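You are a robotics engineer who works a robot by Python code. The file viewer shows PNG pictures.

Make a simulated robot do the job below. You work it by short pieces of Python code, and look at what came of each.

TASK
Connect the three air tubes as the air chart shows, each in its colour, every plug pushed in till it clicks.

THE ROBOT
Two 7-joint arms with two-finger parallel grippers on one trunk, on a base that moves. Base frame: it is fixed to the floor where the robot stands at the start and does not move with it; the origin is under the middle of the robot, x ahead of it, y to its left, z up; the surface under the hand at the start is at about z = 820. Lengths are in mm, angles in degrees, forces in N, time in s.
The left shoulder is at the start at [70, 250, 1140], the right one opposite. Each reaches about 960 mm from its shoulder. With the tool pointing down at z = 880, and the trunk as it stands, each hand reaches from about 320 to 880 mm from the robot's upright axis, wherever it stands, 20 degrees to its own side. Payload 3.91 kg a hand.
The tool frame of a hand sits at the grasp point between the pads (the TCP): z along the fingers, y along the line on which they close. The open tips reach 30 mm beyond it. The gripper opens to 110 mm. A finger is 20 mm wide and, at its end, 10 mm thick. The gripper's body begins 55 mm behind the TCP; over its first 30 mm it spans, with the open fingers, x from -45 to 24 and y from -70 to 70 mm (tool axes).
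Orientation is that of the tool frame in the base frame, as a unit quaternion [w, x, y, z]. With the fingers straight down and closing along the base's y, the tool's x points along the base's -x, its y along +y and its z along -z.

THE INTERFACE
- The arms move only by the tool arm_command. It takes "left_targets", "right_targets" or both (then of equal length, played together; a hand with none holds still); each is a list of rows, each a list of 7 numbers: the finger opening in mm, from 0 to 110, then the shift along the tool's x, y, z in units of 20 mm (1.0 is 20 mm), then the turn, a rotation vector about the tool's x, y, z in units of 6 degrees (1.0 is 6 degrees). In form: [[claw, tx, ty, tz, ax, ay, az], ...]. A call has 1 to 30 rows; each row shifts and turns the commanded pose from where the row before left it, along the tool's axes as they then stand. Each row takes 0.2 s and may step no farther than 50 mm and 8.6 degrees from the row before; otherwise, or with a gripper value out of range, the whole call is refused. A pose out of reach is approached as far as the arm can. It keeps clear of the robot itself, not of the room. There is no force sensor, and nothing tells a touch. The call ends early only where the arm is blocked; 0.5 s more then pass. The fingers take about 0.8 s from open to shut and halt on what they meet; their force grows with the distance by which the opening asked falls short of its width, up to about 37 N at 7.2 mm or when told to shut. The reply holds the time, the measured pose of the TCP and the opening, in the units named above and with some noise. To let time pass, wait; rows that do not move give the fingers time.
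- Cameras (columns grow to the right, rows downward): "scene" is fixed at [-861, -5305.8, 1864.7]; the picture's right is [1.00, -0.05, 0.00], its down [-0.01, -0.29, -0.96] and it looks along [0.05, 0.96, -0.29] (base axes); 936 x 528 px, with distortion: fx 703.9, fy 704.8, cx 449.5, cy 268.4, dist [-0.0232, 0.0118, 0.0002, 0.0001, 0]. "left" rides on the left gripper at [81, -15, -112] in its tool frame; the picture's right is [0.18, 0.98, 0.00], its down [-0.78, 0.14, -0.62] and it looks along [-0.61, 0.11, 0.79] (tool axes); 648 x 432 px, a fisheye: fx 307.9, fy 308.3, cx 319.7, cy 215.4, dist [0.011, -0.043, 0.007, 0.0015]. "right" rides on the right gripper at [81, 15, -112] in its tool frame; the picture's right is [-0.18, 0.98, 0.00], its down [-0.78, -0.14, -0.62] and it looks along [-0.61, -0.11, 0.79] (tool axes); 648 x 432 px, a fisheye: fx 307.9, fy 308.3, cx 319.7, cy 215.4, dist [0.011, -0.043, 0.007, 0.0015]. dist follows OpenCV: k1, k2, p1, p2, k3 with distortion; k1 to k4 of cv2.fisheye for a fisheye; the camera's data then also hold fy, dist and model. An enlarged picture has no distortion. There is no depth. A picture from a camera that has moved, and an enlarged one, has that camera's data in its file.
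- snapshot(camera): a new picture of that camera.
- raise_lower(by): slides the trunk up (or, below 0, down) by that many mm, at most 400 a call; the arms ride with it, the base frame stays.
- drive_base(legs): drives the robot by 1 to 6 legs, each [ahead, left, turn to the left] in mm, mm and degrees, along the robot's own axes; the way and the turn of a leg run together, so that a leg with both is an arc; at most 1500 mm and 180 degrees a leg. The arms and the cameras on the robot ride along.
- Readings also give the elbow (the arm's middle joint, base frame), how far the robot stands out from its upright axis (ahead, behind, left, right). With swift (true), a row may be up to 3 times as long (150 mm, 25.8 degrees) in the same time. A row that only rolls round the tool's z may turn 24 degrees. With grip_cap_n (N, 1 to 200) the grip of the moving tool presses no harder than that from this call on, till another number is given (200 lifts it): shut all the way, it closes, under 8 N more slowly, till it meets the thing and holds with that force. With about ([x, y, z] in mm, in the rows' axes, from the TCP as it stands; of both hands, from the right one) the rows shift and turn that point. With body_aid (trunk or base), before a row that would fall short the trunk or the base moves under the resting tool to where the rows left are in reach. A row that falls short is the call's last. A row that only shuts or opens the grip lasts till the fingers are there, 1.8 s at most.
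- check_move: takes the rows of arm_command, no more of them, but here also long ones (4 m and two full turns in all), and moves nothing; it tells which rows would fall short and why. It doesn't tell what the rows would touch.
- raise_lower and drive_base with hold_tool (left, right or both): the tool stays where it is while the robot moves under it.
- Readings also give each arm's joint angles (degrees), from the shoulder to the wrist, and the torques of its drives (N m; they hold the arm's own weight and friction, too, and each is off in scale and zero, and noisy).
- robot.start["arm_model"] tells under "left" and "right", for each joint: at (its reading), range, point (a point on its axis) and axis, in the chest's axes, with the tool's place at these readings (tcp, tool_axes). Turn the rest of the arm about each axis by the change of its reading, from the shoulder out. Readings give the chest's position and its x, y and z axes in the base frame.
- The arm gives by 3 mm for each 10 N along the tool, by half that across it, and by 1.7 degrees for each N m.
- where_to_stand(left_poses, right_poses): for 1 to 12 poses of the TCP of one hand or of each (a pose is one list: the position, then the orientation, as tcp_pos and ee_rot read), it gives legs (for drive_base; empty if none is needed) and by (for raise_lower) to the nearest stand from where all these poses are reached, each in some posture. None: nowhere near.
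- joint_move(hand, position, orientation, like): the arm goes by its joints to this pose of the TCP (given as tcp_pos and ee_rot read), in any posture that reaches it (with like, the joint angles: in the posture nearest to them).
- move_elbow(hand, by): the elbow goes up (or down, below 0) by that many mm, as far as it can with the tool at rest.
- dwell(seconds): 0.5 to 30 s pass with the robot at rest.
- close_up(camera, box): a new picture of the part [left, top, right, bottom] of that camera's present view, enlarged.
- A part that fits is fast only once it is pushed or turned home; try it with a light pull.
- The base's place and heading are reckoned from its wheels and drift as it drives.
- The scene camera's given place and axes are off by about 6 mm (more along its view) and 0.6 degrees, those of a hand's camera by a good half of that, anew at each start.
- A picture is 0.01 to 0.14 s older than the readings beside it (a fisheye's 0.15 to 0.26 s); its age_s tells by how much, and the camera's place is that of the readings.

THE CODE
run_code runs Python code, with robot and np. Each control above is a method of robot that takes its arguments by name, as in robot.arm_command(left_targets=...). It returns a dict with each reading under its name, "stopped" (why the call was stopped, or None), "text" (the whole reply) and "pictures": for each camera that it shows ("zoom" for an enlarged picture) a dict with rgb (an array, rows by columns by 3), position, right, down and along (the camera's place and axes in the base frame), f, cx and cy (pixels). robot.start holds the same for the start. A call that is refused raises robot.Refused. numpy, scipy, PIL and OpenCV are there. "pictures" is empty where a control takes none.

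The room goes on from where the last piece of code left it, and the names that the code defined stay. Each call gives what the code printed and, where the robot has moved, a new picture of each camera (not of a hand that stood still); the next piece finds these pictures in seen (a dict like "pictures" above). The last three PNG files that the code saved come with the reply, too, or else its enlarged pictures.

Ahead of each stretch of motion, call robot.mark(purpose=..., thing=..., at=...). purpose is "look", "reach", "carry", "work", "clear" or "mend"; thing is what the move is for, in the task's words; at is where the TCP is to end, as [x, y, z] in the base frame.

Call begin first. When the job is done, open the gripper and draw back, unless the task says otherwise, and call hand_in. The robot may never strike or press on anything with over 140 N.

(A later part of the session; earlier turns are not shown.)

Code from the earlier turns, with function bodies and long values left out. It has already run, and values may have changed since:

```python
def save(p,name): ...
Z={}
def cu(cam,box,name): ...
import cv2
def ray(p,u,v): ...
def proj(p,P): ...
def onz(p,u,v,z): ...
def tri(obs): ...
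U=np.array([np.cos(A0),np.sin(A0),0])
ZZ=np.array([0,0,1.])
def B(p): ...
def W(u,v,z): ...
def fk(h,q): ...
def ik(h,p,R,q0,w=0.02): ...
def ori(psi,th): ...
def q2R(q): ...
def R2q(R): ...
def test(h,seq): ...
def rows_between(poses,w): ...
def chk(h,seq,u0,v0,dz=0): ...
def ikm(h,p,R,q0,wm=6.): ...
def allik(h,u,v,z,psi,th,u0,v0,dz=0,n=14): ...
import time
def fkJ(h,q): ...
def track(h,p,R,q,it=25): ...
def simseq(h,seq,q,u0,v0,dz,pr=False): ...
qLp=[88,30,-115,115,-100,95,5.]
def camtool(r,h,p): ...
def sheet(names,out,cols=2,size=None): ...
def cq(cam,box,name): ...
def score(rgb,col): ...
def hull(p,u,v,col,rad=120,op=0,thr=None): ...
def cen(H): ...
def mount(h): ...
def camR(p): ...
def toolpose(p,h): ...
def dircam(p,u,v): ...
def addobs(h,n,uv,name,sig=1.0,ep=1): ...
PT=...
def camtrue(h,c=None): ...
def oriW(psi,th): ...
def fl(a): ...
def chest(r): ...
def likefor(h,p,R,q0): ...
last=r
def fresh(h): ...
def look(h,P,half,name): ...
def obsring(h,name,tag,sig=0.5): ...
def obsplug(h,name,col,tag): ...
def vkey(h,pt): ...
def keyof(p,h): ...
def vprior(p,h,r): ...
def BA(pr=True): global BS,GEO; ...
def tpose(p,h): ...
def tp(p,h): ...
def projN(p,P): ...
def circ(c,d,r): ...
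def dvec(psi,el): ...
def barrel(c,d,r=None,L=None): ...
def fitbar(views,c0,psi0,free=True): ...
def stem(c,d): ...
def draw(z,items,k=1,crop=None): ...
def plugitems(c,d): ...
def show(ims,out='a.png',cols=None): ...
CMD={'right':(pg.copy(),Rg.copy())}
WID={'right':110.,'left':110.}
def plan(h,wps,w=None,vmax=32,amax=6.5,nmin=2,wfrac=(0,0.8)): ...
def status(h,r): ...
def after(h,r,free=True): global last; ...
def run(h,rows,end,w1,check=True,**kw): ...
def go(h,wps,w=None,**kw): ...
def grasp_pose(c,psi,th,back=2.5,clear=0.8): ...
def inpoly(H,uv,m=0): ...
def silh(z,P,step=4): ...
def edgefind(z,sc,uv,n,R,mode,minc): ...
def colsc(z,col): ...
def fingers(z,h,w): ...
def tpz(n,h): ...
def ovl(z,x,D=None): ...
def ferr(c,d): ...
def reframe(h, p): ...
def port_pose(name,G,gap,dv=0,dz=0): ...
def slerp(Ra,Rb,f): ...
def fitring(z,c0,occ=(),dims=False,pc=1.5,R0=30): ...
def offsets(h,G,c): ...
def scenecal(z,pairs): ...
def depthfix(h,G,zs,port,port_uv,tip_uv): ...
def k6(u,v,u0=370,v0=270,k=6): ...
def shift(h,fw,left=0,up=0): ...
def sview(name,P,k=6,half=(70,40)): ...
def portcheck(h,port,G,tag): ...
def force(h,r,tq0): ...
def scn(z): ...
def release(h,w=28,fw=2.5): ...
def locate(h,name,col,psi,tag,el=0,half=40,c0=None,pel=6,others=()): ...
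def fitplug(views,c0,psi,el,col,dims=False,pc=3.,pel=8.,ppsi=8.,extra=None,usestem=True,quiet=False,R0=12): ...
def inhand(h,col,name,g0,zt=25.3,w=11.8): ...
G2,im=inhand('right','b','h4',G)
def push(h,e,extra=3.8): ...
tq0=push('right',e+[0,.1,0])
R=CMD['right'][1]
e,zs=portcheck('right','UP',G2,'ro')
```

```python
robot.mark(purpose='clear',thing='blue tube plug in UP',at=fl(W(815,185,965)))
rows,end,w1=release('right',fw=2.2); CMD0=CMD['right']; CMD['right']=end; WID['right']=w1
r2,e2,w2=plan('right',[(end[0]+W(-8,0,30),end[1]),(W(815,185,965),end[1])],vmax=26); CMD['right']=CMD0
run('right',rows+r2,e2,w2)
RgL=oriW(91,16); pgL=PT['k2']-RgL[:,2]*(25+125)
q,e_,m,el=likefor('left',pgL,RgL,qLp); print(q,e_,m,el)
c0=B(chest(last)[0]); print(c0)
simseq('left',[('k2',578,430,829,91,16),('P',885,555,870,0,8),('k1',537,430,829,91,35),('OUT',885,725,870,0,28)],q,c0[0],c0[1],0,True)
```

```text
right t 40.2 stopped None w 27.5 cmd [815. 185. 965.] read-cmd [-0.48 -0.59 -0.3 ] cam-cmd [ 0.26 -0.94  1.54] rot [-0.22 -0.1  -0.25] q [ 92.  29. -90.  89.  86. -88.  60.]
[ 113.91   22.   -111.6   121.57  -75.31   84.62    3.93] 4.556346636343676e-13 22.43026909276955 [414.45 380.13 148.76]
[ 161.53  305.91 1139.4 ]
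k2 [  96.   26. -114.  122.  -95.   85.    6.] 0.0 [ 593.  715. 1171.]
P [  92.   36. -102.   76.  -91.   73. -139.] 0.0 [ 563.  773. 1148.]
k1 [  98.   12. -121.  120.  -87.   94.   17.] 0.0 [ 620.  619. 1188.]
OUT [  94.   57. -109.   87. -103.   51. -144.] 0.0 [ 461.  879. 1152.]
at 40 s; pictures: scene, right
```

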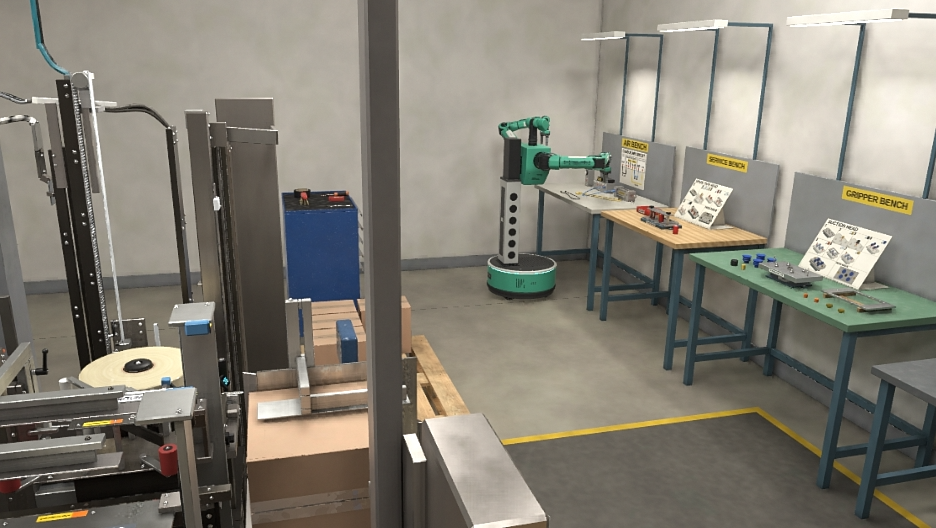

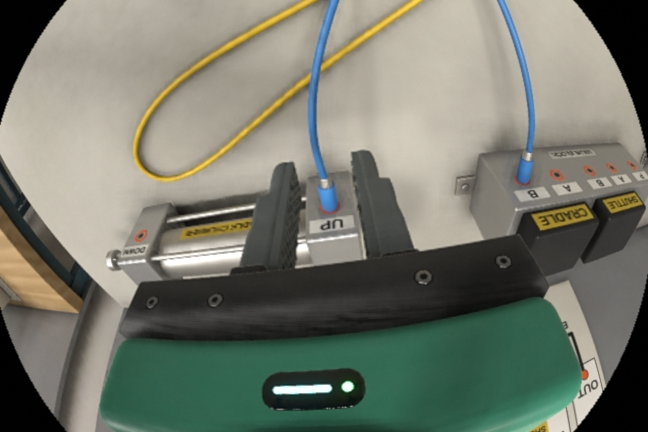

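```python
from scipy.optimize import minimize
from scipy.interpolate import splprep,splev
z2_=tp(Z['r2'],'right')
def curve(pts,c0,c1,ds=18):
    P=np.array([B(onz(z2_,u,v,823))[:2] for u,v in pts]); P=np.r_[[c0],P,[c1]]
    tck,_=splprep(P.T,s=len(P)*2.0); Q=np.array(splev(np.linspace(0,1,600),tck)).T; sl=np.r_[0,np.cumsum(np.linalg.norm(np.diff(Q,axis=0),axis=1))]
    n=int(sl[-1]/ds); t=np.linspace(0,sl[-1],n+1); print('length',sl[-1]); return np.c_[np.interp(t,sl,Q[:,0]),np.interp(t,sl,Q[:,1])]
CK=curve([(570,194),(520,222),(470,248),(420,268),(370,280),(320,287),(280,297),(245,320),(228,345),(228,368),(245,375),(290,367),(340,352),(400,330),(460,303),(510,277),(545,256)],[537.2,430.3],[577.6,430.1])
CBl=curve([(110,505),(90,480),(70,450),(50,425),(30,417),(15,430),(20,455),(45,485),(80,517)],[736.9,-10],[754.5,-45])
CY=curve([(410,382),(380,408),(340,445),(290,482),(240,512),(200,535),(170,558),(155,578),(160,588),(180,585),(235,552),(290,513),(340,472),(390,432),(420,407)],[643.3,340],[677.3,360.8])
def rodsim(C,path,stiff,cur=None,lift=150,mplug=60,fix=None):
    # C: rest curve starting at the held plug; path: (u,v,psi) of the held plug; stiff = EI/(mu*w) in mm^3
    e=np.diff(C,axis=0); ds=np.linalg.norm(e,axis=1).mean(); k0=np.diff(np.unwrap(np.arctan2(e[:,1],e[:,0])))
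    X=C.copy() if cur is None else cur.copy(); e=np.diff(X,axis=0); th=np.unwrap(np.arctan2(e[:,1],e[:,0])); sarc=np.arange(1,len(C))*ds
    w=ds*np.clip((sarc-lift)/40+.5,0,1)*1.0; w[np.argmin(np.abs(sarc-lift))]+=lift*.35; w[-1]+=mplug
    if fix is not None: w*=np.clip((sarc[-1]-sarc-lift)/40+.5,0,1)
    out=[X.copy()]; P=np.array([[*X[0],0.]]+[list(p) for p in path]); th0=th[0]
    for a,b in zip(P[:-1],P[1:]):
        m=int(max(np.linalg.norm(b[:2]-a[:2])/10,abs(b[2]-a[2])/5))+1
        for f_ in (np.arange(m)+1)/m:
            p=a+(b-a)*f_; t0=th0+np.radians(p[2]); Xo=X[1:].copy()
            def E(t):
                T=np.r_[t0,t]; c,s_=np.cos(T),np.sin(T); Y=p[:2]+ds*np.cumsum(np.c_[c,s_],axis=0); dk=np.diff(T)-k0; D=Y-Xo; r_=np.sqrt((D**2).sum(1)+.09)
                F=w[:,None]*D/r_[:,None]; En=.5*stiff/ds*(dk**2).sum()+(w*r_).sum()
                g=np.zeros(len(T)); g[1:]+=stiff/ds*dk; g[:-1]-=stiff/ds*dk
                if fix is not None:
                    dd=Y[-1]-fix[0]; En+=25*dd@dd+1e6*(T[-1]-fix[1])**2; F[-1]+=50*dd; g[-1]+=2e6*(T[-1]-fix[1])
                Fs=np.cumsum(F[::-1],axis=0)[::-1]; g+=ds*(-s_*Fs[:,0]+c*Fs[:,1]); return En/1e3,g[1:]/1e3
            th=np.r_[t0,minimize(E,th[1:],jac=True,method='BFGS',options=dict(maxiter=150,gtol=1e-2)).x]
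            X=np.r_[[p[:2]],p[:2]+ds*np.cumsum(np.c_[np.cos(th),np.sin(th)],axis=0)]
        out.append(X.copy())
    return out
def endinfo(X): e=X[-1]-X[-2]; return np.round(X[-1]),round(np.degrees(np.arctan2(e[1],e[0]))),'min u',round(X[:,0].min())
t0=time.time()
for st in(0.7e6,2e6,5e6,12e6):
    o=rodsim(CBl,[(737,2,0),(770,152,-15),(826,326,-31),(890,356,-32)],st); print(st,endinfo(o[-1]),o[-1][len(CBl)//2].round(),round(time.time()-t0))
```

```text
length 649.341661800844
length 526.805955142877
length 844.6675979692417
700000.0 (array([768., -62.]), -64, 'min u', 695) [695. 180.] 1
2000000.0 (array([782., -17.]), -63, 'min u', 673) [673. 211.] 2
5000000.0 (array([789.,  83.]), -50, 'min u', 640) [640. 287.] 3
12000000.0 (array([809., 173.]), -37, 'min u', 635) [635. 352.] 4
at 40 s; pictures: none, as the robot has not moved
```

```python
def plot(cases,out='a.png'):
    ims=[]
    for title,curves in cases:
        im=np.full((520,560,3),235,'uint8'); f=lambda P: np.round(np.c_[(900-np.array(P)[:,1])*.5,(980-np.array(P)[:,0])*.9*.555+20]*1).astype('int32')
        cv2.polylines(im,[f([[483,900],[483,-220]])],False,(0,0,0),1); cv2.polylines(im,[f([[902,900],[902,-220]])],False,(120,120,120),1)
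        cv2.polylines(im,[f([[902,356],[850,356],[700,310],[645,275],[650,250],[720,215],[850,175],[902,175]])],False,(0,90,255),1)
        for X,col in curves: cv2.polylines(im,[f(X)],False,col,2); cv2.circle(im,tuple(int(a) for a in f(X)[-1]),4,(255,0,0),-1)
        cv2.putText(im,title,(5,15),0,.5,(0,0,0)); ims.append(im[:330])
    show(ims,out,3)
cases=[]
for st in(2.5e6,5e6):
    o=rodsim(CK[::-1],[(580,445,0),(700,530,-50),(830,555,-91),(890,555,-91)],st); print('k2 first',st,[endinfo(x) for x in o[2:]]); cases.append(('k2->P %g'%st,[(CY,(220,200,0))]+[(x,(170,170,170)) for x in o[:-1]]+[(o[-1],(0,0,0))]))
    o=rodsim(CK,[(539,445,0),(660,650,-45),(830,725,-91),(890,725,-91)],st); print('k1 first',st,[endinfo(x) for x in o[2:]]); cases.append(('k1->OUT %g'%st,[(CY,(220,200,0))]+[(x,(170,170,170)) for x in o[:-1]]+[(o[-1],(0,0,0))]))
    o=rodsim(CK[::-1],[(580,470,-5),(620,600,-30),(760,600,-85),(830,555,-91),(890,555,-91)],st); print('k2 wide',st,[endinfo(x) for x in o[2:]]); cases.append(('k2 wide %g'%st,[(CY,(220,200,0))]+[(x,(170,170,170)) for x in o[:-1]]+[(o[-1],(0,0,0))]))
plot(cases)
cases=[]
for st in(2.5e6,5e6):
    o=rodsim(CY[::-1],[(670,372,0),(600,300,-30),(610,130,-80),(760,-10,-118),(890,-25,-121)],st); print('y2 first',st,[endinfo(x) for x in o[2:]]); cases.append(('y2->DOWN %g'%st,[(x,(170,170,170)) for x in o[:-1]]+[(o[-1],(200,160,0))]))
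    o=rodsim(CY,[(640,350,0),(700,440,-60),(820,405,-118),(890,402,-120)],st); print('y1 first',st,[endinfo(x) for x in o[2:]]); cases.append(('y1->CA %g'%st,[(x,(170,170,170)) for x in o[:-1]]+[(o[-1],(200,160,0))]))
    o=rodsim(CY,[(620,380,0),(560,560,-30),(680,600,-90),(820,420,-118),(890,402,-120)],st); print('y1 wide',st,[endinfo(x) for x in o[2:]]); cases.append(('y1 wide %g'%st,[(x,(170,170,170)) for x in o[:-1]]+[(o[-1],(200,160,0))]))
plot(cases,'b.png')
```

```text
k2 first 2500000.0 [(array([512., 492.]), 102, 'min u', 512), (array([475., 519.]), 127, 'min u', 475), (array([467., 519.]), 137, 'min u', 467)]
k1 first 2500000.0 [(array([699., 547.]), 81, 'min u', 487), (array([816., 525.]), 21, 'min u', 537), (array([829., 507.]), 4, 'min u', 576)]
k2 wide 2500000.0 [(array([485., 534.]), 107, 'min u', 485), (array([457., 556.]), 121, 'min u', 457), (array([452., 558.]), 125, 'min u', 452), (array([446., 559.]), 135, 'min u', 446)]
k2 first 5000000.0 [(array([505., 514.]), 111, 'min u', 505), (array([474., 552.]), 133, 'min u', 474), (array([468., 555.]), 143, 'min u', 468)]
k1 first 5000000.0 [(array([710., 585.]), 70, 'min u', 488), (array([836., 585.]), 18, 'min u', 535), (array([857., 567.]), 2, 'min u', 578)]
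k2 wide 5000000.0 [(array([480., 558.]), 114, 'min u', 480), (array([454., 592.]), 126, 'min u', 454), (array([450., 595.]), 130, 'min u', 450), (array([447., 596.]), 141, 'min u', 447)]
y2 first 2500000.0 [(array([643., 340.]), 130, 'min u', 600), (array([646., 337.]), 127, 'min u', 588), (array([650., 330.]), 126, 'min u', 650), (array([669., 279.]), 126, 'min u', 669)]
y1 first 2500000.0 [(array([672., 365.]), 138, 'min u', 672), (array([670., 366.]), 143, 'min u', 670), (array([669., 367.]), 144, 'min u', 669)]
y1 wide 2500000.0 [(array([671., 376.]), 161, 'min u', 560), (array([695., 421.]), 146, 'min u', 613), (array([731., 464.]), 122, 'min u', 591), (array([736., 468.]), 118, 'min u', 600)]
y2 first 5000000.0 [(array([643., 340.]), 129, 'min u', 600), (array([653., 319.]), 128, 'min u', 589), (array([682., 210.]), 128, 'min u', 682), (array([745.,  56.]), 115, 'min u', 745)]
y1 first 5000000.0 [(array([665., 378.]), 143, 'min u', 665), (array([665., 385.]), 143, 'min u', 665), (array([665., 389.]), 142, 'min u', 665)]
y1 wide 5000000.0 [(array([691., 512.]), 123, 'min u', 560), (array([714., 545.]), 112, 'min u', 593), (array([735., 555.]), 92, 'min u', 571), (array([736., 553.]), 89, 'min u', 580)]
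at 40 s; pictures: a.png, b.png
```

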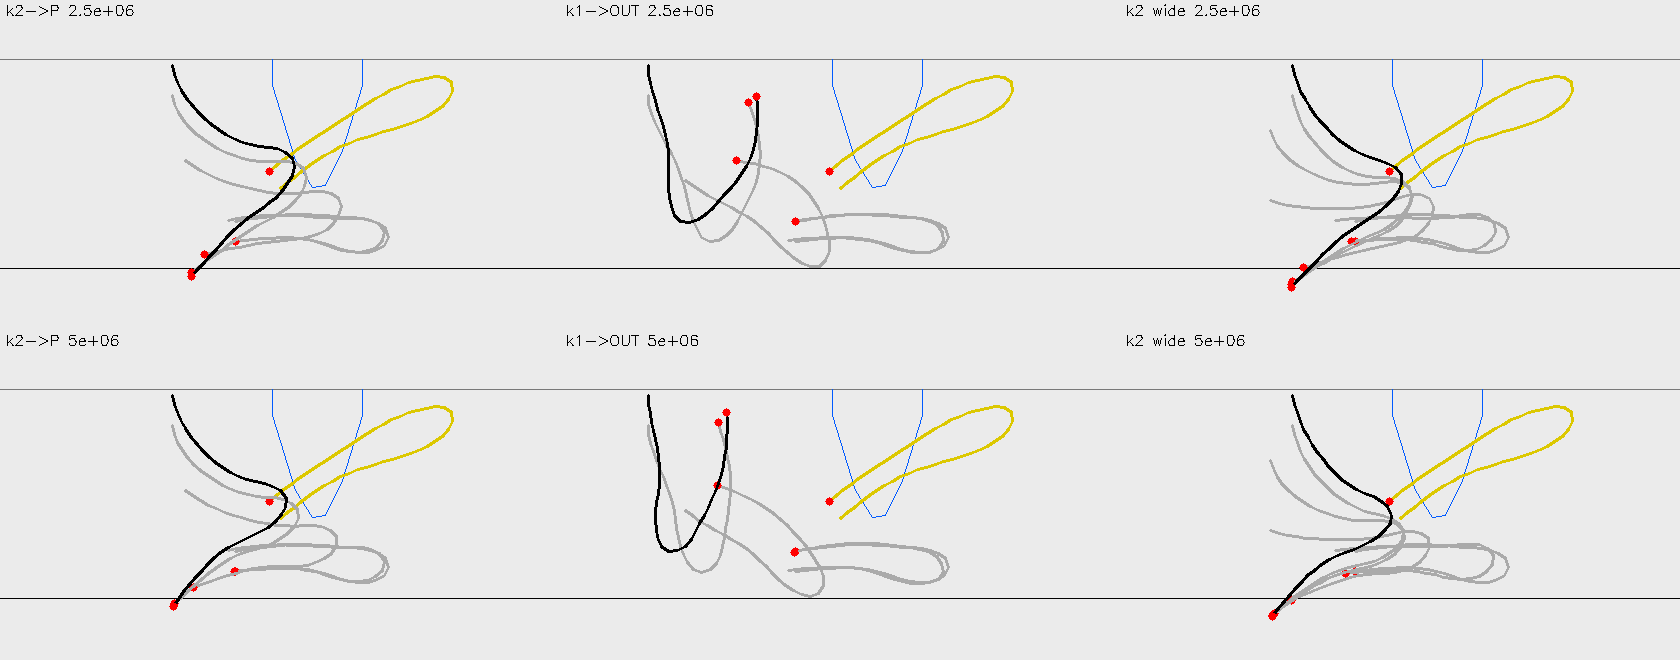

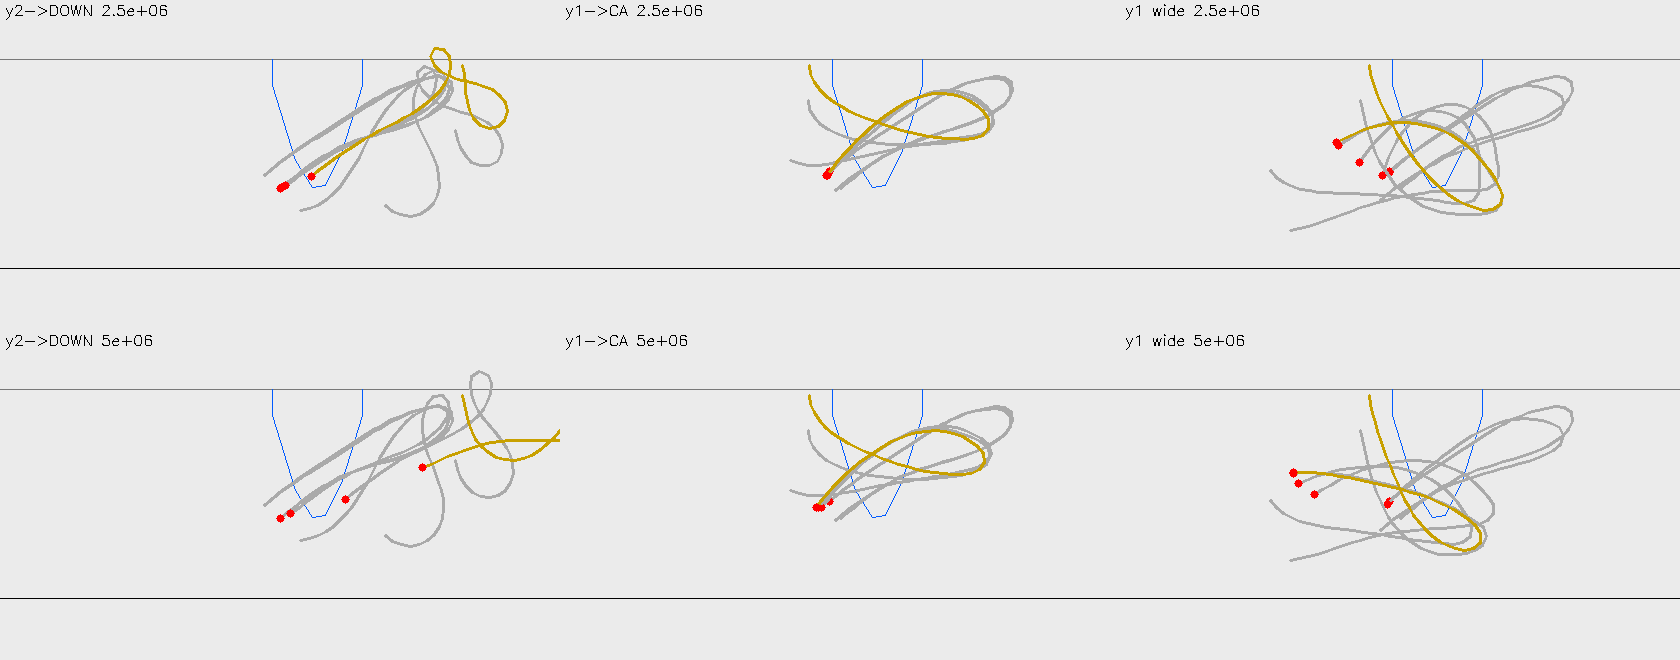

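```python
def onu(z,u_,v_,uu):
    o,d=ray(z,u_,v_); return B(o+d*(uu-o@U)/(d@U))
z3=tp(Z['ra3'],'right')
print('top corners',onu(z3,308,357,899.5),onu(z3,445,338,899.5))
zs=scn(Z['sc'])
for nm,a,b in [('gauge centre',(335,289),(184,92))]: print(nm,B(tri([(z3,*a),(zs,*b)])[0]),tri([(z3,*a),(zs,*b)])[1])
print('gauge rim',[onu(z3,u,v,886.5) for u,v in((272,283),(400,300),(335,268),(337,312))])
print('knob top',onu(z3,465,458,925))
zz=tp(Z['ra_c'],'right'); print('valve top',onu(zz,55,495,901.7),'solenoid top',onu(zz,125,610,906))
cases=[]
for nm,path in [('a',[(539,445,0),(660,650,-45),(830,725,-91),(890,725,-91)]),('b',[(541,445,0),(700,600,-25),(830,715,-70),(860,725,-91),(890,725,-91)]),('c',[(541,445,0),(690,620,-35),(835,722,-85),(890,725,-91)])]:
  for st in(2.5e6,5e6):
    o=rodsim(CK,path,st); print(nm,st,[endinfo(x) for x in o[2:]]); cases.append(('%s %g'%(nm,st),[(CY,(220,200,0))]+[(x,(170,170,170)) for x in o[:-1]]+[(o[-1],(0,0,0))]))
plot(cases)
```

```text
top corners [899.5  693.28 971.23] [899.5  749.76 971.37]
gauge centre [887.59 729.28 937.49] [0.4, 0.4]
gauge rim [array([886.5 , 711.72, 925.23]), array([886.5 , 740.34, 954.7 ]), array([886.5 , 744.82, 920.47]), array([886.5 , 711.92, 956.81])]
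knob top [ 925.    721.05 1021.81]
valve top [901.7  330.92 906.49] solenoid top [906.   338.96 934.87]
a 2500000.0 [(array([699., 547.]), 81, 'min u', 487), (array([816., 525.]), 21, 'min u', 537), (array([829., 507.]), 4, 'min u', 576)]
a 5000000.0 [(array([710., 585.]), 70, 'min u', 488), (array([836., 585.]), 18, 'min u', 535), (array([857., 567.]), 2, 'min u', 578)]
b 2500000.0 [(array([650., 551.]), 110, 'min u', 538), (array([797., 663.]), 84, 'min u', 597), (array([833., 673.]), 74, 'min u', 606), (array([856., 676.]), 67, 'min u', 615)]
b 5000000.0 [(array([666., 587.]), 99, 'min u', 552), (array([795., 718.]), 81, 'min u', 609), (array([830., 737.]), 73, 'min u', 616), (array([854., 746.]), 67, 'min u', 624)]
c 2500000.0 [(array([673., 557.]), 99, 'min u', 520), (array([836., 600.]), 51, 'min u', 566), (array([868., 587.]), 34, 'min u', 591)]
c 5000000.0 [(array([688., 594.]), 88, 'min u', 530), (array([845., 670.]), 50, 'min u', 572), (array([887., 666.]), 36, 'min u', 595)]
at 40 s; pictures: a.png
```

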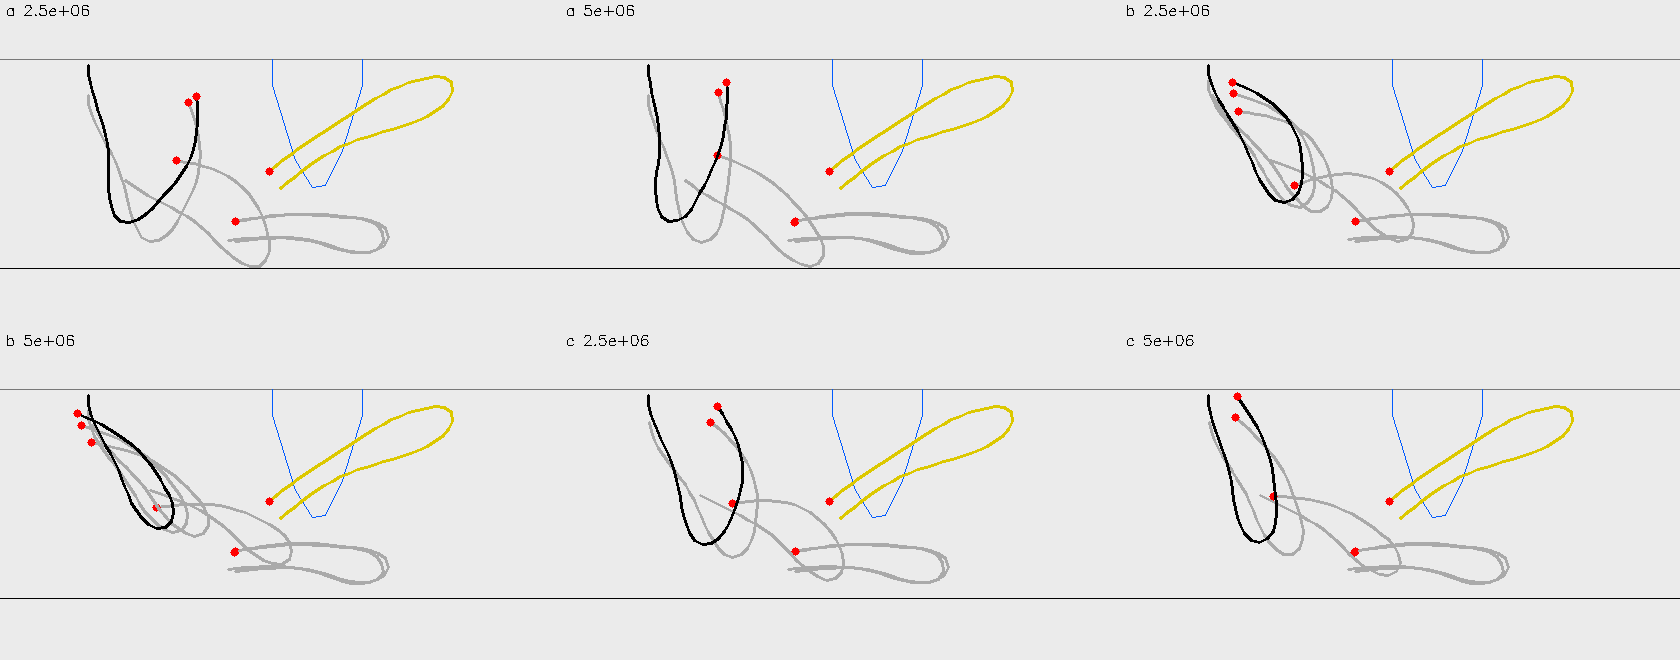

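```python
RgL=oriW(91,34); pGk,_,zc=grasp_pose(PT['k1'],91,34,back=1.5); pgL=pGk+W(0,-35,125); print(B(pgL))
q,e_,m,el=likefor('left',pgL,RgL,qLp); print(q,e_,m,el)
robot.mark(purpose='reach',thing='black tube plug',at=fl(pGk))
r=robot.joint_move(hand='left',position=fl(pgL),orientation=fl(R2q(RgL)),like=fl(q))
CMD['left']=(pgL.copy(),RgL.copy()); after('left',r); print(r['left_elbow'])
```

```text
[537.5  378.44 976.36]
[ 119.51    7.43 -116.99  120.4   -65.96   90.74   10.24] 1.302446348448666e-13 23.595717134917578 [417.57 281.5  190.74]
left t 47.6 stopped None w 110.1 cmd [537.5  378.44 976.36] read-cmd [0.27 0.4  0.94] cam-cmd [-0.52  0.74 -0.48] rot [0.18 0.11 0.06] q [ 119.    8. -116.  121.  -66.   92.   11.]
[465.9, 683.4, 1323.9]
at 48 s; pictures: scene, left
```

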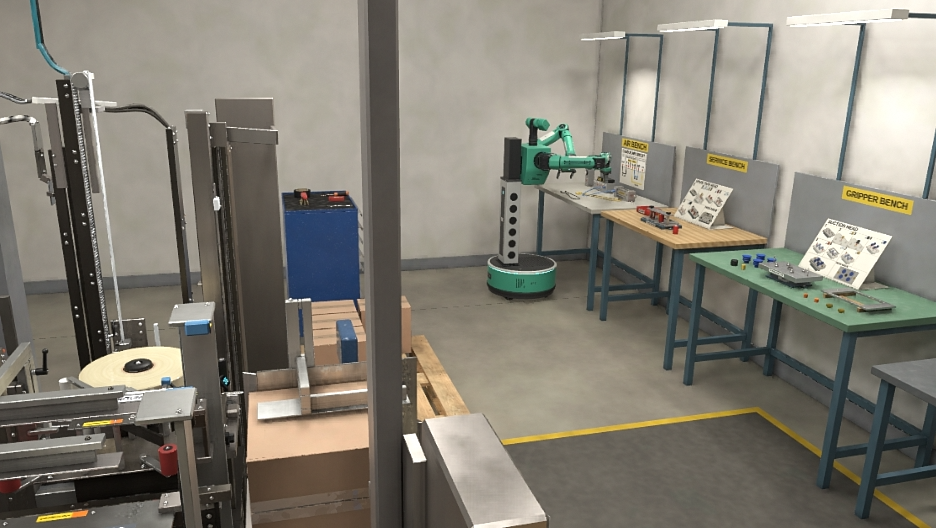

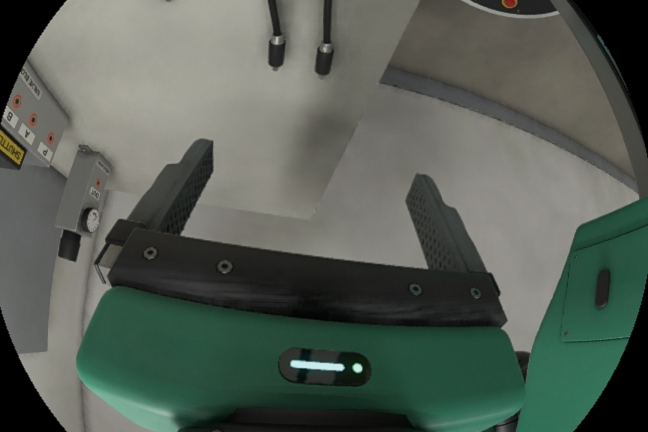

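```python
ns=[obsring('left','OUT','ld'),obsring('left','P','ld')]
ims=[]
for nm in('k1','k2'):
    look('left',PT[nm],36,'ld_'+nm)
    z=tpz('ld_'+nm,'left')
    x,D=fitplug([(z,[])],PT[nm],91,8,'k',pc=2,R0=26); ims.append(ovl(z,x,D))
    addobs('left','ld_'+nm,projN(z,x[None,:3])[0],nm,1.5)
BA()
show(ims+[np.asarray(Z[n]['rgb']).astype('uint8') for n in ns],cols=2)
```

```text
ld_OUT pred [367.55 344.06] got [379.01 342.51]
ld_P pred [395.85 359.  ] got [408.94 365.63]
plug [536.69 433.25 827.98] psi,el [94.23  6.05] dims [ 6.77 23.97  9.27  5.35  0.29  2.57] sd [0.14 0.5  0.52 0.12 0.23] n [127, 37, 26] med 0.24
plug [577.37 432.4  828.5 ] psi,el [91.42  4.47] dims [ 6.77 23.97  9.27  5.35  0.29  2.57] sd [0.03 0.58 0.58 0.13 0.24] n [123, 47, 26] med 0.25
left [ 1.54  2.79 -2.33 -0.32 -0.03 -0.25] [0.6  0.24 0.85 0.13 0.07 0.05]
right [-2.55 -3.59  3.38  0.4   0.03  0.06] [0.57 0.21 0.83 0.14 0.07 0.05]
base [-0.25 -1.03  0.3 ] geom [  9.84  55.95  29.85  23.88  25.11  45.78 -64.72]
OUT [899.5  725.37 871.12] [0.87 1.06 1.28]
P [900.31 554.97 870.91] [0.84 0.99 1.11]
CA [900.92 402.68 870.91] [0.82 0.71 1.15]
CB [901.5  356.67 870.24] [0.85 0.67 1.17]
UP [902.26 174.86 870.37] [0.71 0.67 1.04]
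DOWN [903.31 -24.58 870.05] [0.83 0.68 1.1 ]
b1 [736.53  -9.97 828.82] [0.71 0.63 1.11]
y1 [642.91 340.15 827.58] [0.69 0.77 1.1 ]
y2 [676.97 360.95 827.38] [0.62 0.66 1.09]
k1 [536.94 430.51 829.98] [0.62 0.85 1.03]
k2 [577.47 430.19 829.89] [0.6  0.84 1.04]
b2old [754.15 -44.97 827.97] [0.77 0.65 1.18]
res [] rms 0.44
at 48 s; pictures: a.png
```

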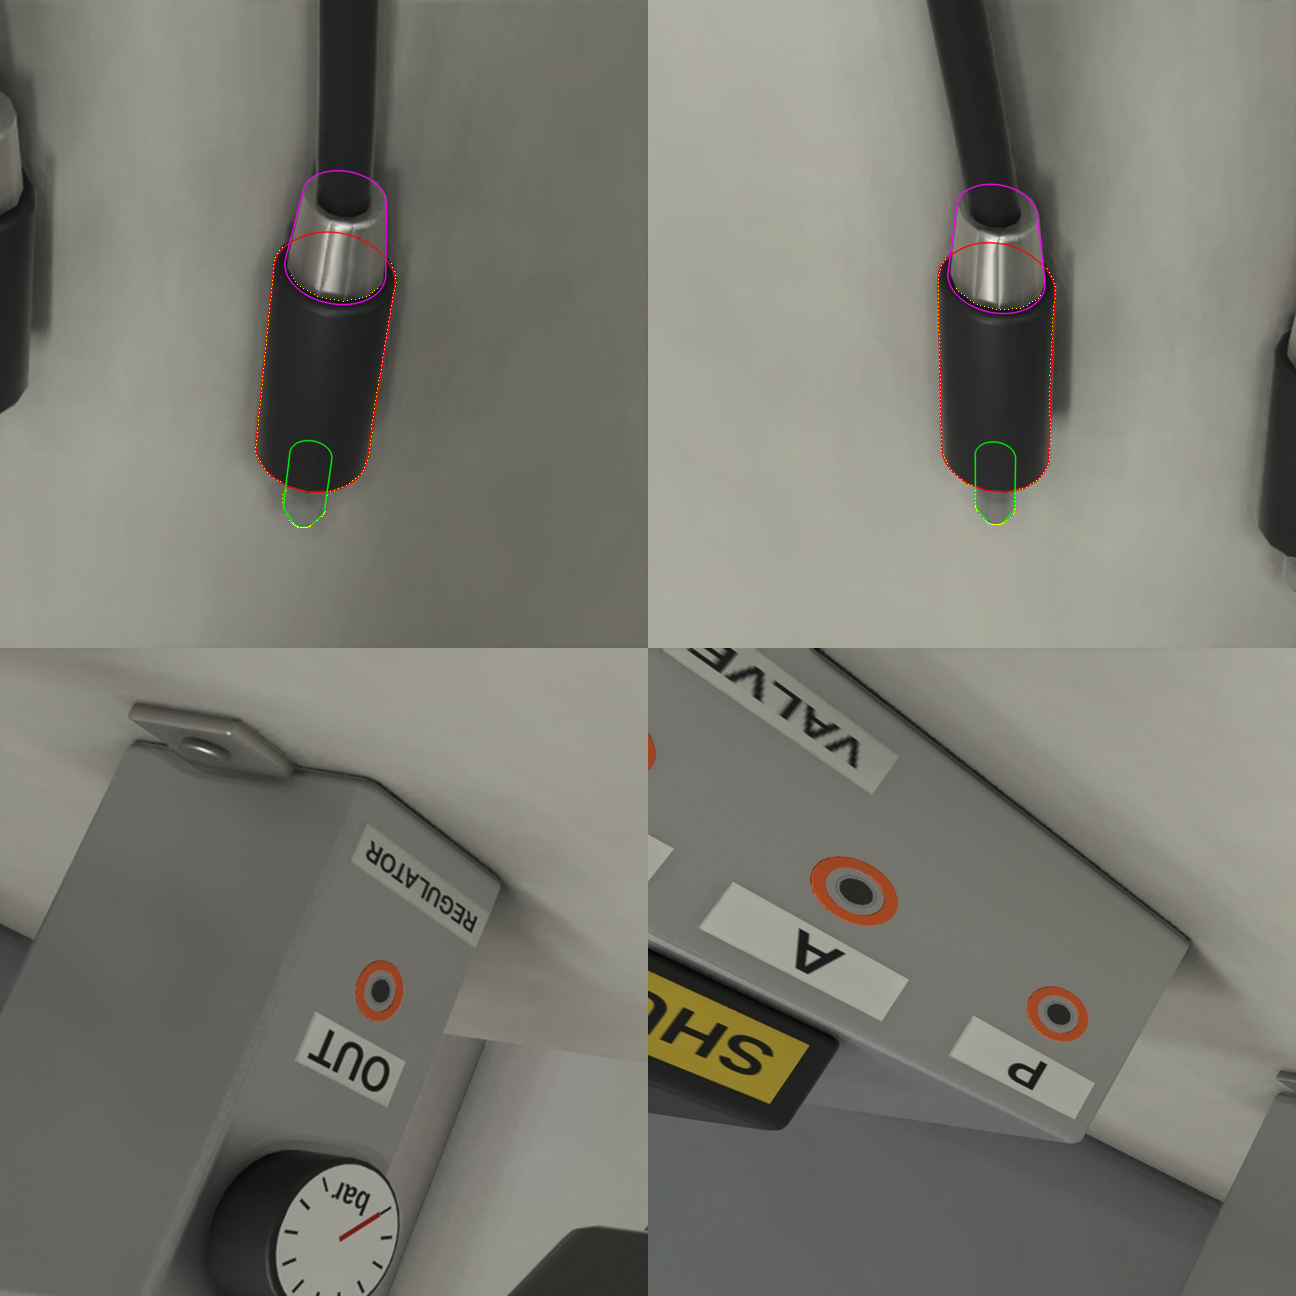

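```python
TABLE=820.6
ps=np.array([B(PT[n]) for n in('OUT','P','CA','CB','UP','DOWN')]); FACE=-np.degrees(np.arctan(np.polyfit(ps[:,1],ps[:,0],1)[0])); nF=dvec(FACE,0); print(FACE)
x,D=fitplug([(tpz('ld_k1','left'),[]),(tpz('la_k','left'),[])],PT['k1'],94,7,'k',pc=1,R0=8)
ck=x[:3].copy(); pG,RG,zc=grasp_pose(ck,94.2,34,back=1.6); print(zc)
Gk=(np.array([-1.6,0,zc]),RG.T@dvec(94.2,7)); pP,RP=port_pose('OUT',Gk,-9.3)
P_=[CMD['left'],(pG,RG),(pG+W(0,15,35),RG),(W(660,645,895),slerp(RG,RP,.5)),(pP-nF*80,RP),(pP,RP)]
print(robot.check_move(left_targets=rows_between(P_,30))['text'])
go('left',[(pG-RG[:,2]*12+ZZ*20,RG)],w=30)
x,im,z=locate('left','k1','k',94.2,'le',el=7)
show([im])
```

```text
0.2934748886109095
plug [536.94 430.39 830.05] psi,el [94.21  5.82] dims [ 6.76 23.97  9.27  5.35  0.29  2.56] sd [0.02 0.06 0.06 0.11 0.17] n [127, 36, 26, 76, 40] med 0.32
27.39156513976604
every row is in reach
6 rows
left t 49.3 stopped None w 30.4 cmd [538.65 407.1  881.81] read-cmd [-1.95 -0.79 -0.21] cam-cmd [-0.21  0.03 -1.18] rot [ 0.13 -0.24  0.07] q [ 110.    8. -125.  121.  -76.   85.   17.]
plug [537.77 431.01 826.91] psi,el [93.98  6.13] dims [ 6.76 23.97  9.27  5.35  0.29  2.57] sd [0.11 0.34 0.23 0.14 0.14] n [75, 31, 25] med 0.31
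at 49 s; pictures: scene, left, a.png
```

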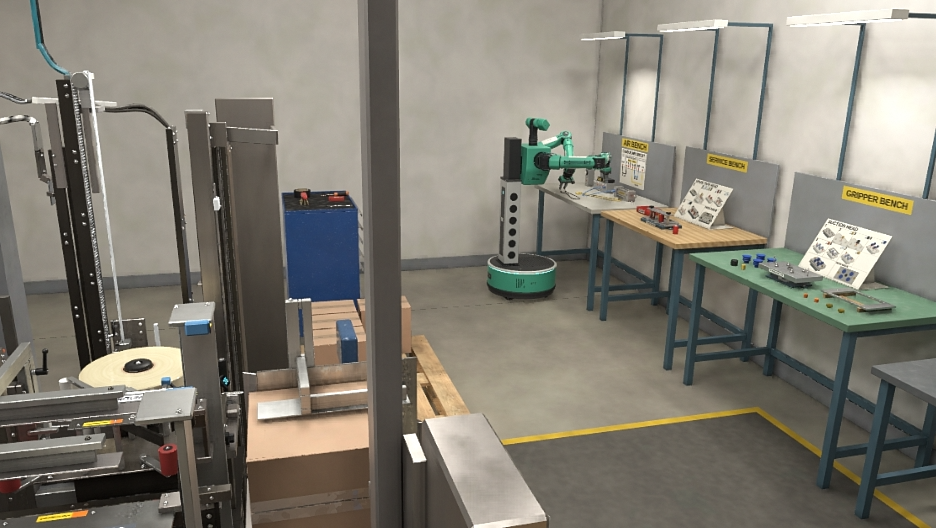

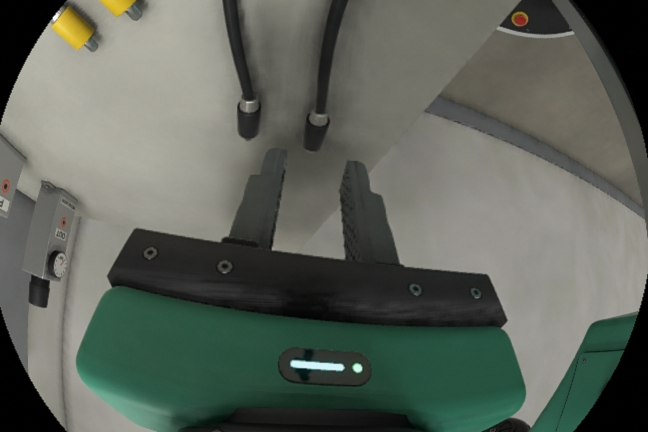

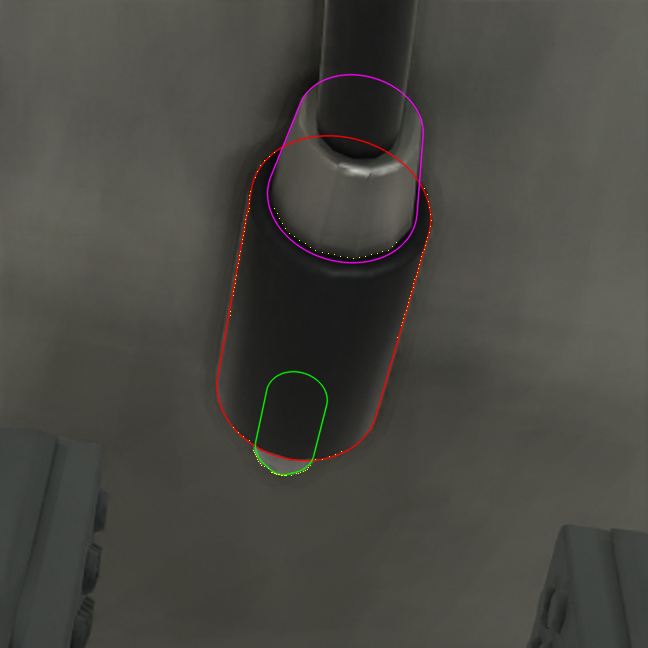

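```python
r=robot.dwell(seconds=0.5); after('left',r)
x,im,z=locate('left','k1','k',94.2,'lf',el=6)
addobs('left','lf',projN(z,x[None,:3])[0],'k1',1.5)
x2,im2,z2=locate('left','k2','k',91.4,'lf2',el=5); addobs('left','lf2',projN(z2,x2[None,:3])[0],'k2',1.5)
obsring('left','OUT','lf'); BA()
print('bias',B(reframe('left',None)))
```

```text
left t 49.8 stopped None w 30.4 cmd [538.65 407.1  881.81] read-cmd [ 0.57 -0.35 -1.21] cam-cmd [-0.64  1.06 -1.43] rot [ 0.13 -0.12  0.13] q [ 110.    8. -125.  121.  -77.   85.   17.]
plug [538.84 431.97 826.42] psi,el [94.12  6.21] dims [ 6.76 23.97  9.27  5.35  0.29  2.57] sd [0.11 0.33 0.22 0.13 0.14] n [87, 31, 25] med 0.3
plug [578.8  427.27 829.55] psi,el [89.65 -1.24] dims [ 6.77 23.97  9.27  5.35  0.29  2.56] sd [0.03 0.54 0.33 0.16 0.29] n [90, 6, 4] med 0.28
lf_OUT pred [375.38 317.11] got [377.21 308.54]
left [ 1.4   2.84 -2.01 -0.34 -0.05 -0.26] [0.56 0.23 0.79 0.13 0.07 0.05]
right [-2.69 -3.62  3.69  0.39  0.03  0.06] [0.54 0.21 0.77 0.14 0.07 0.05]
base [-0.2  -1.47  0.31] geom [  9.82  55.82  29.81  23.9   25.03  45.63 -64.57]
OUT [900.02 725.86 870.49] [0.81 1.08 1.18]
P [900.78 555.26 870.42] [0.81 0.99 1.05]
CA [901.39 402.9  870.45] [0.8  0.69 1.1 ]
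CB [901.95 356.86 869.79] [0.82 0.66 1.12]
UP [902.69 175.   869.97] [0.69 0.66 0.99]
DOWN [903.74 -24.49 869.67] [0.81 0.67 1.06]
b1 [736.91  -9.86 828.38] [0.69 0.61 1.08]
y1 [643.32 340.41 827.13] [0.66 0.76 1.06]
y2 [677.37 361.16 826.94] [0.58 0.65 1.04]
k1 [537.77 430.81 828.85] [0.57 0.81 0.9 ]
k2 [578.05 430.36 829.12] [0.54 0.82 0.9 ]
b2old [754.54 -44.87 827.53] [0.75 0.63 1.15]
res [] rms 0.48
bias [-1.19  0.15  0.32]
at 50 s; pictures: scene, 183_zoom.png, 184_zoom.png, 185_zoom.png
```

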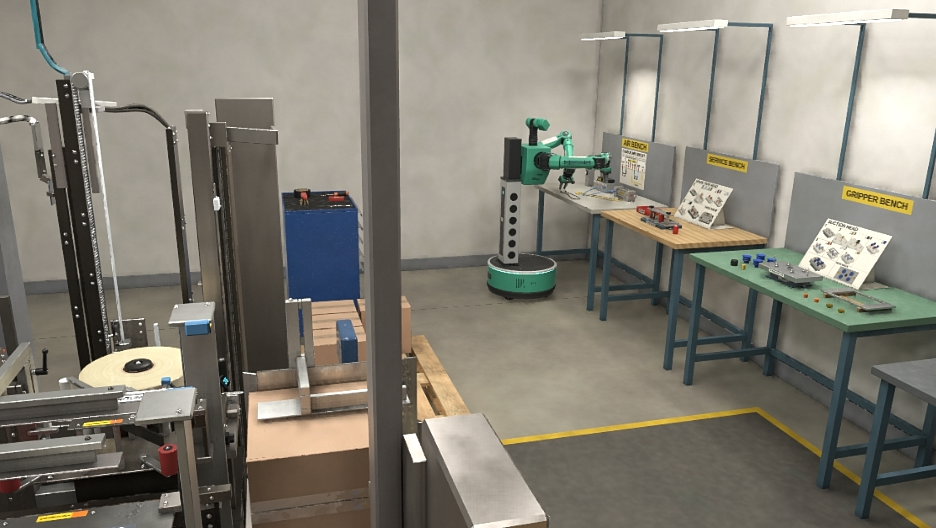

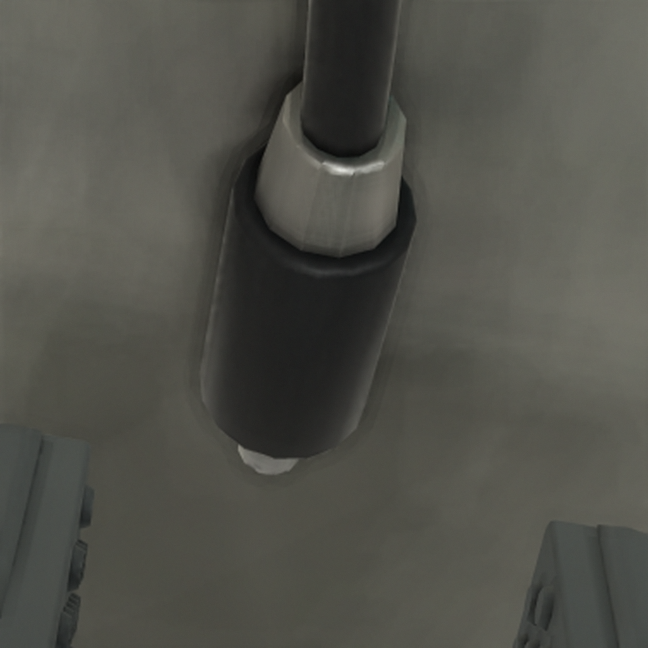

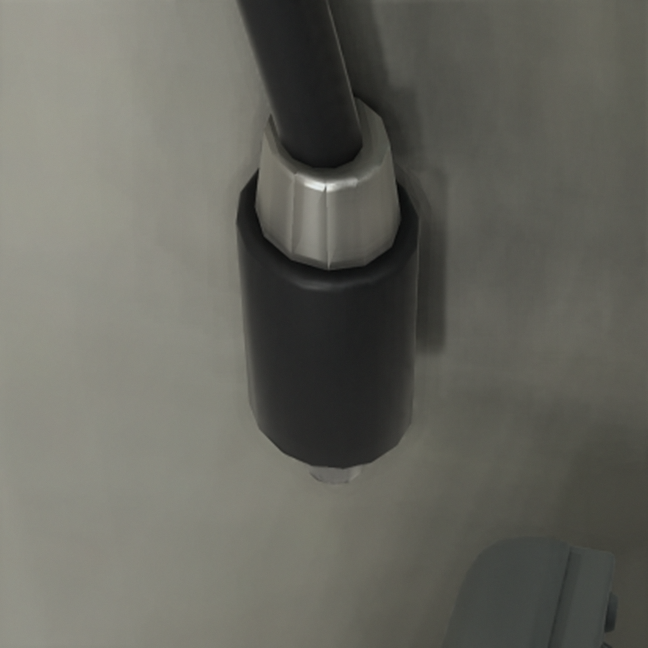

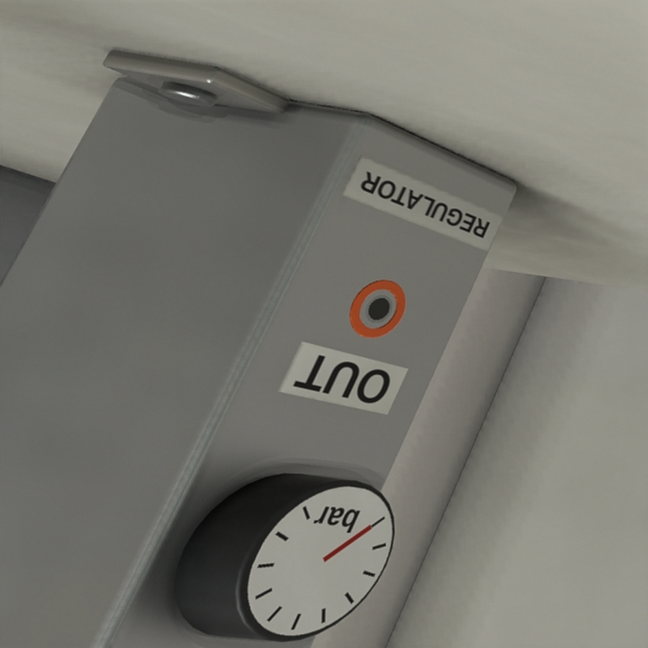

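```python
TABLE=820.3
ck=PT['k1'].copy(); pG,RG,zc=grasp_pose(ck,94.1,33,back=2.0,clear=0.5); print(zc)
rows,end,w1=plan('left',[(pG-reframe('left',None),RG)],vmax=14); rows+=[[0.,0,0,0,0,0,0]]
run('left',rows,end,0.)
ztk=zc
G,im=inhand('left','k','h5',(np.array([-2.,0,zc]),RG.T@dvec(94.1,6)),zt=zc)
show([im,np.clip(np.asarray(Z['h5']['rgb'])*1.8,0,255).astype('uint8')])
```

```text
28.189289576403755
left t 51.5 stopped None w 12.7 cmd [540.17 413.67 851.09] read-cmd [-0.63  0.75  0.01] cam-cmd [-1.23 -0.08 -0.03] rot [ 0.18 -0.05  0.24] q [ 107.    8. -128.  121.  -81.   83.   18.]
plug [538.38 431.22 828.67] psi,el [93.31  6.99] dims [ 6.77 23.97  9.27  5.35  0.29  2.56] sd [0.04 0.06 0.03 0.21 0.13] n [17, 10, 20] med 0.26
in tool c [-2.15 -0.4  28.19] pitch(z+) 26.2 yaw -1.01 tip [-21.23  -0.78  37.58]
at 52 s; pictures: scene, left, a.png
```

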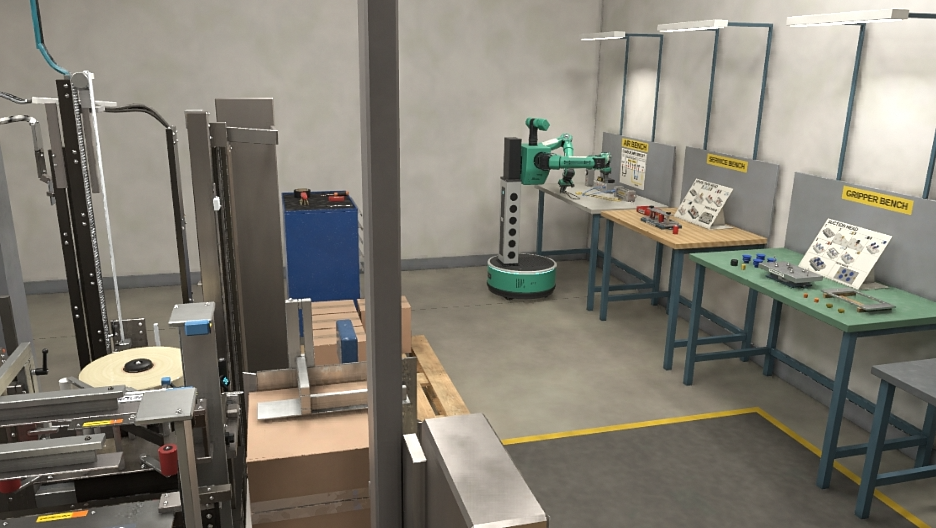

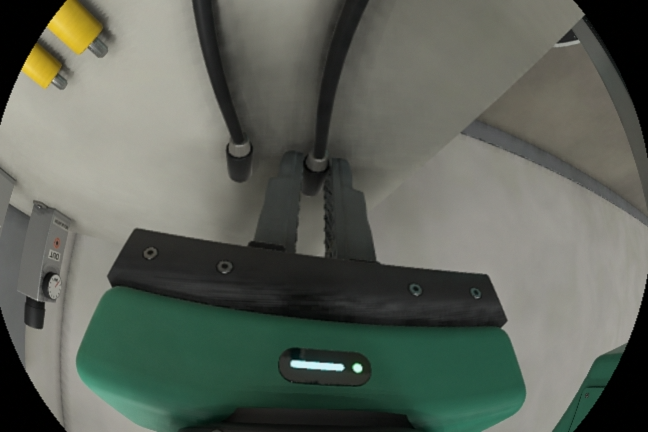

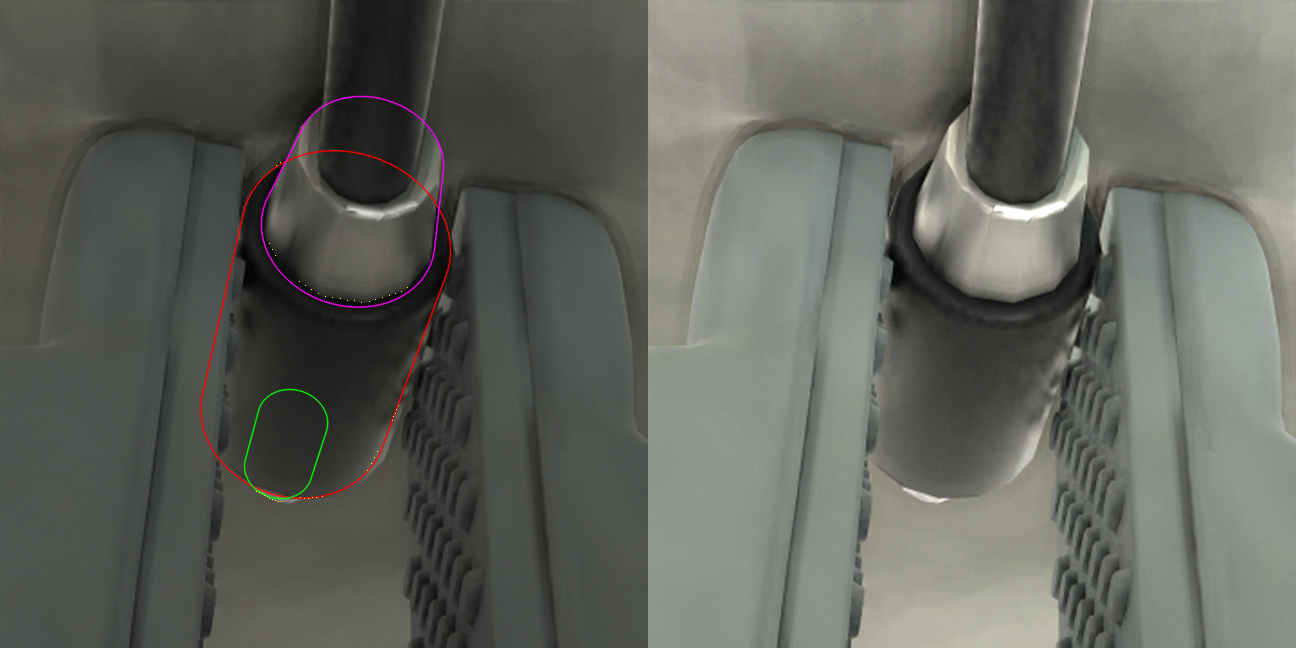

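```python
G=(np.array([G[0][0],-.2,G[0][2]]),np.array([G[1][0],0,G[1][2]])/np.hypot(G[1][0],G[1][2]))
pP,RP=port_pose('OUT',G,15); p0,R0=CMD['left']
def at(cu,cv,cz,R,G): return (W(cu,cv,cz)-R@G[0],R)
robot.mark(purpose='carry',thing='black tube plug to OUT',at=fl(pP))
go('left',[at(541,452,856,slerp(R0,RP,.04),G),at(655,650,872,slerp(R0,RP,.52),G),at(790,722,871,slerp(R0,RP,.95),G),(pP-nF*22,RP),(pP,RP)],vmax=27)
G2,im=inhand('left','k','h6',G,zt=ztk); show([im,np.clip(np.asarray(Z['h6']['rgb'])*1.6,0,255).astype('uint8')],'b.png')
e,zs=portcheck('left','OUT',G2,'lg')
cq('scene',[555,165,635,205],'sg'); save(Z['sg'],'c.png')
```

```text
21 rows
left t 56.9 stopped None w 12.7 cmd [849.37 725.8  894.83] read-cmd [ 0.21  0.41 -1.03] cam-cmd [ 0.58  1.41 -1.19] rot [0.01 0.02 0.11] q [ 102.   60. -117.   92. -102.   51. -140.]
plug [863.77 726.9  869.2 ] psi,el [ 1.14 -0.59] dims [ 6.77 23.97  9.27  5.35  0.29  2.56] sd [0.06 0.06 0.04 0.27 0.16] n [13, 5, 20] med 0.27
in tool c [-1.73  0.12 28.19] pitch(z+) 26.79 yaw 0.83 tip [-20.72   0.43  37.77]
ring [900.29 727.4  869.06] [8.47 5.71] n [31, 40] med 0.15
port - tip: gap 15.26 left -0.00 up 0.09 | plug yaw 0.9 pitch -0.6
at 57 s; pictures: scene, left, b.png, a.png, c.png
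```

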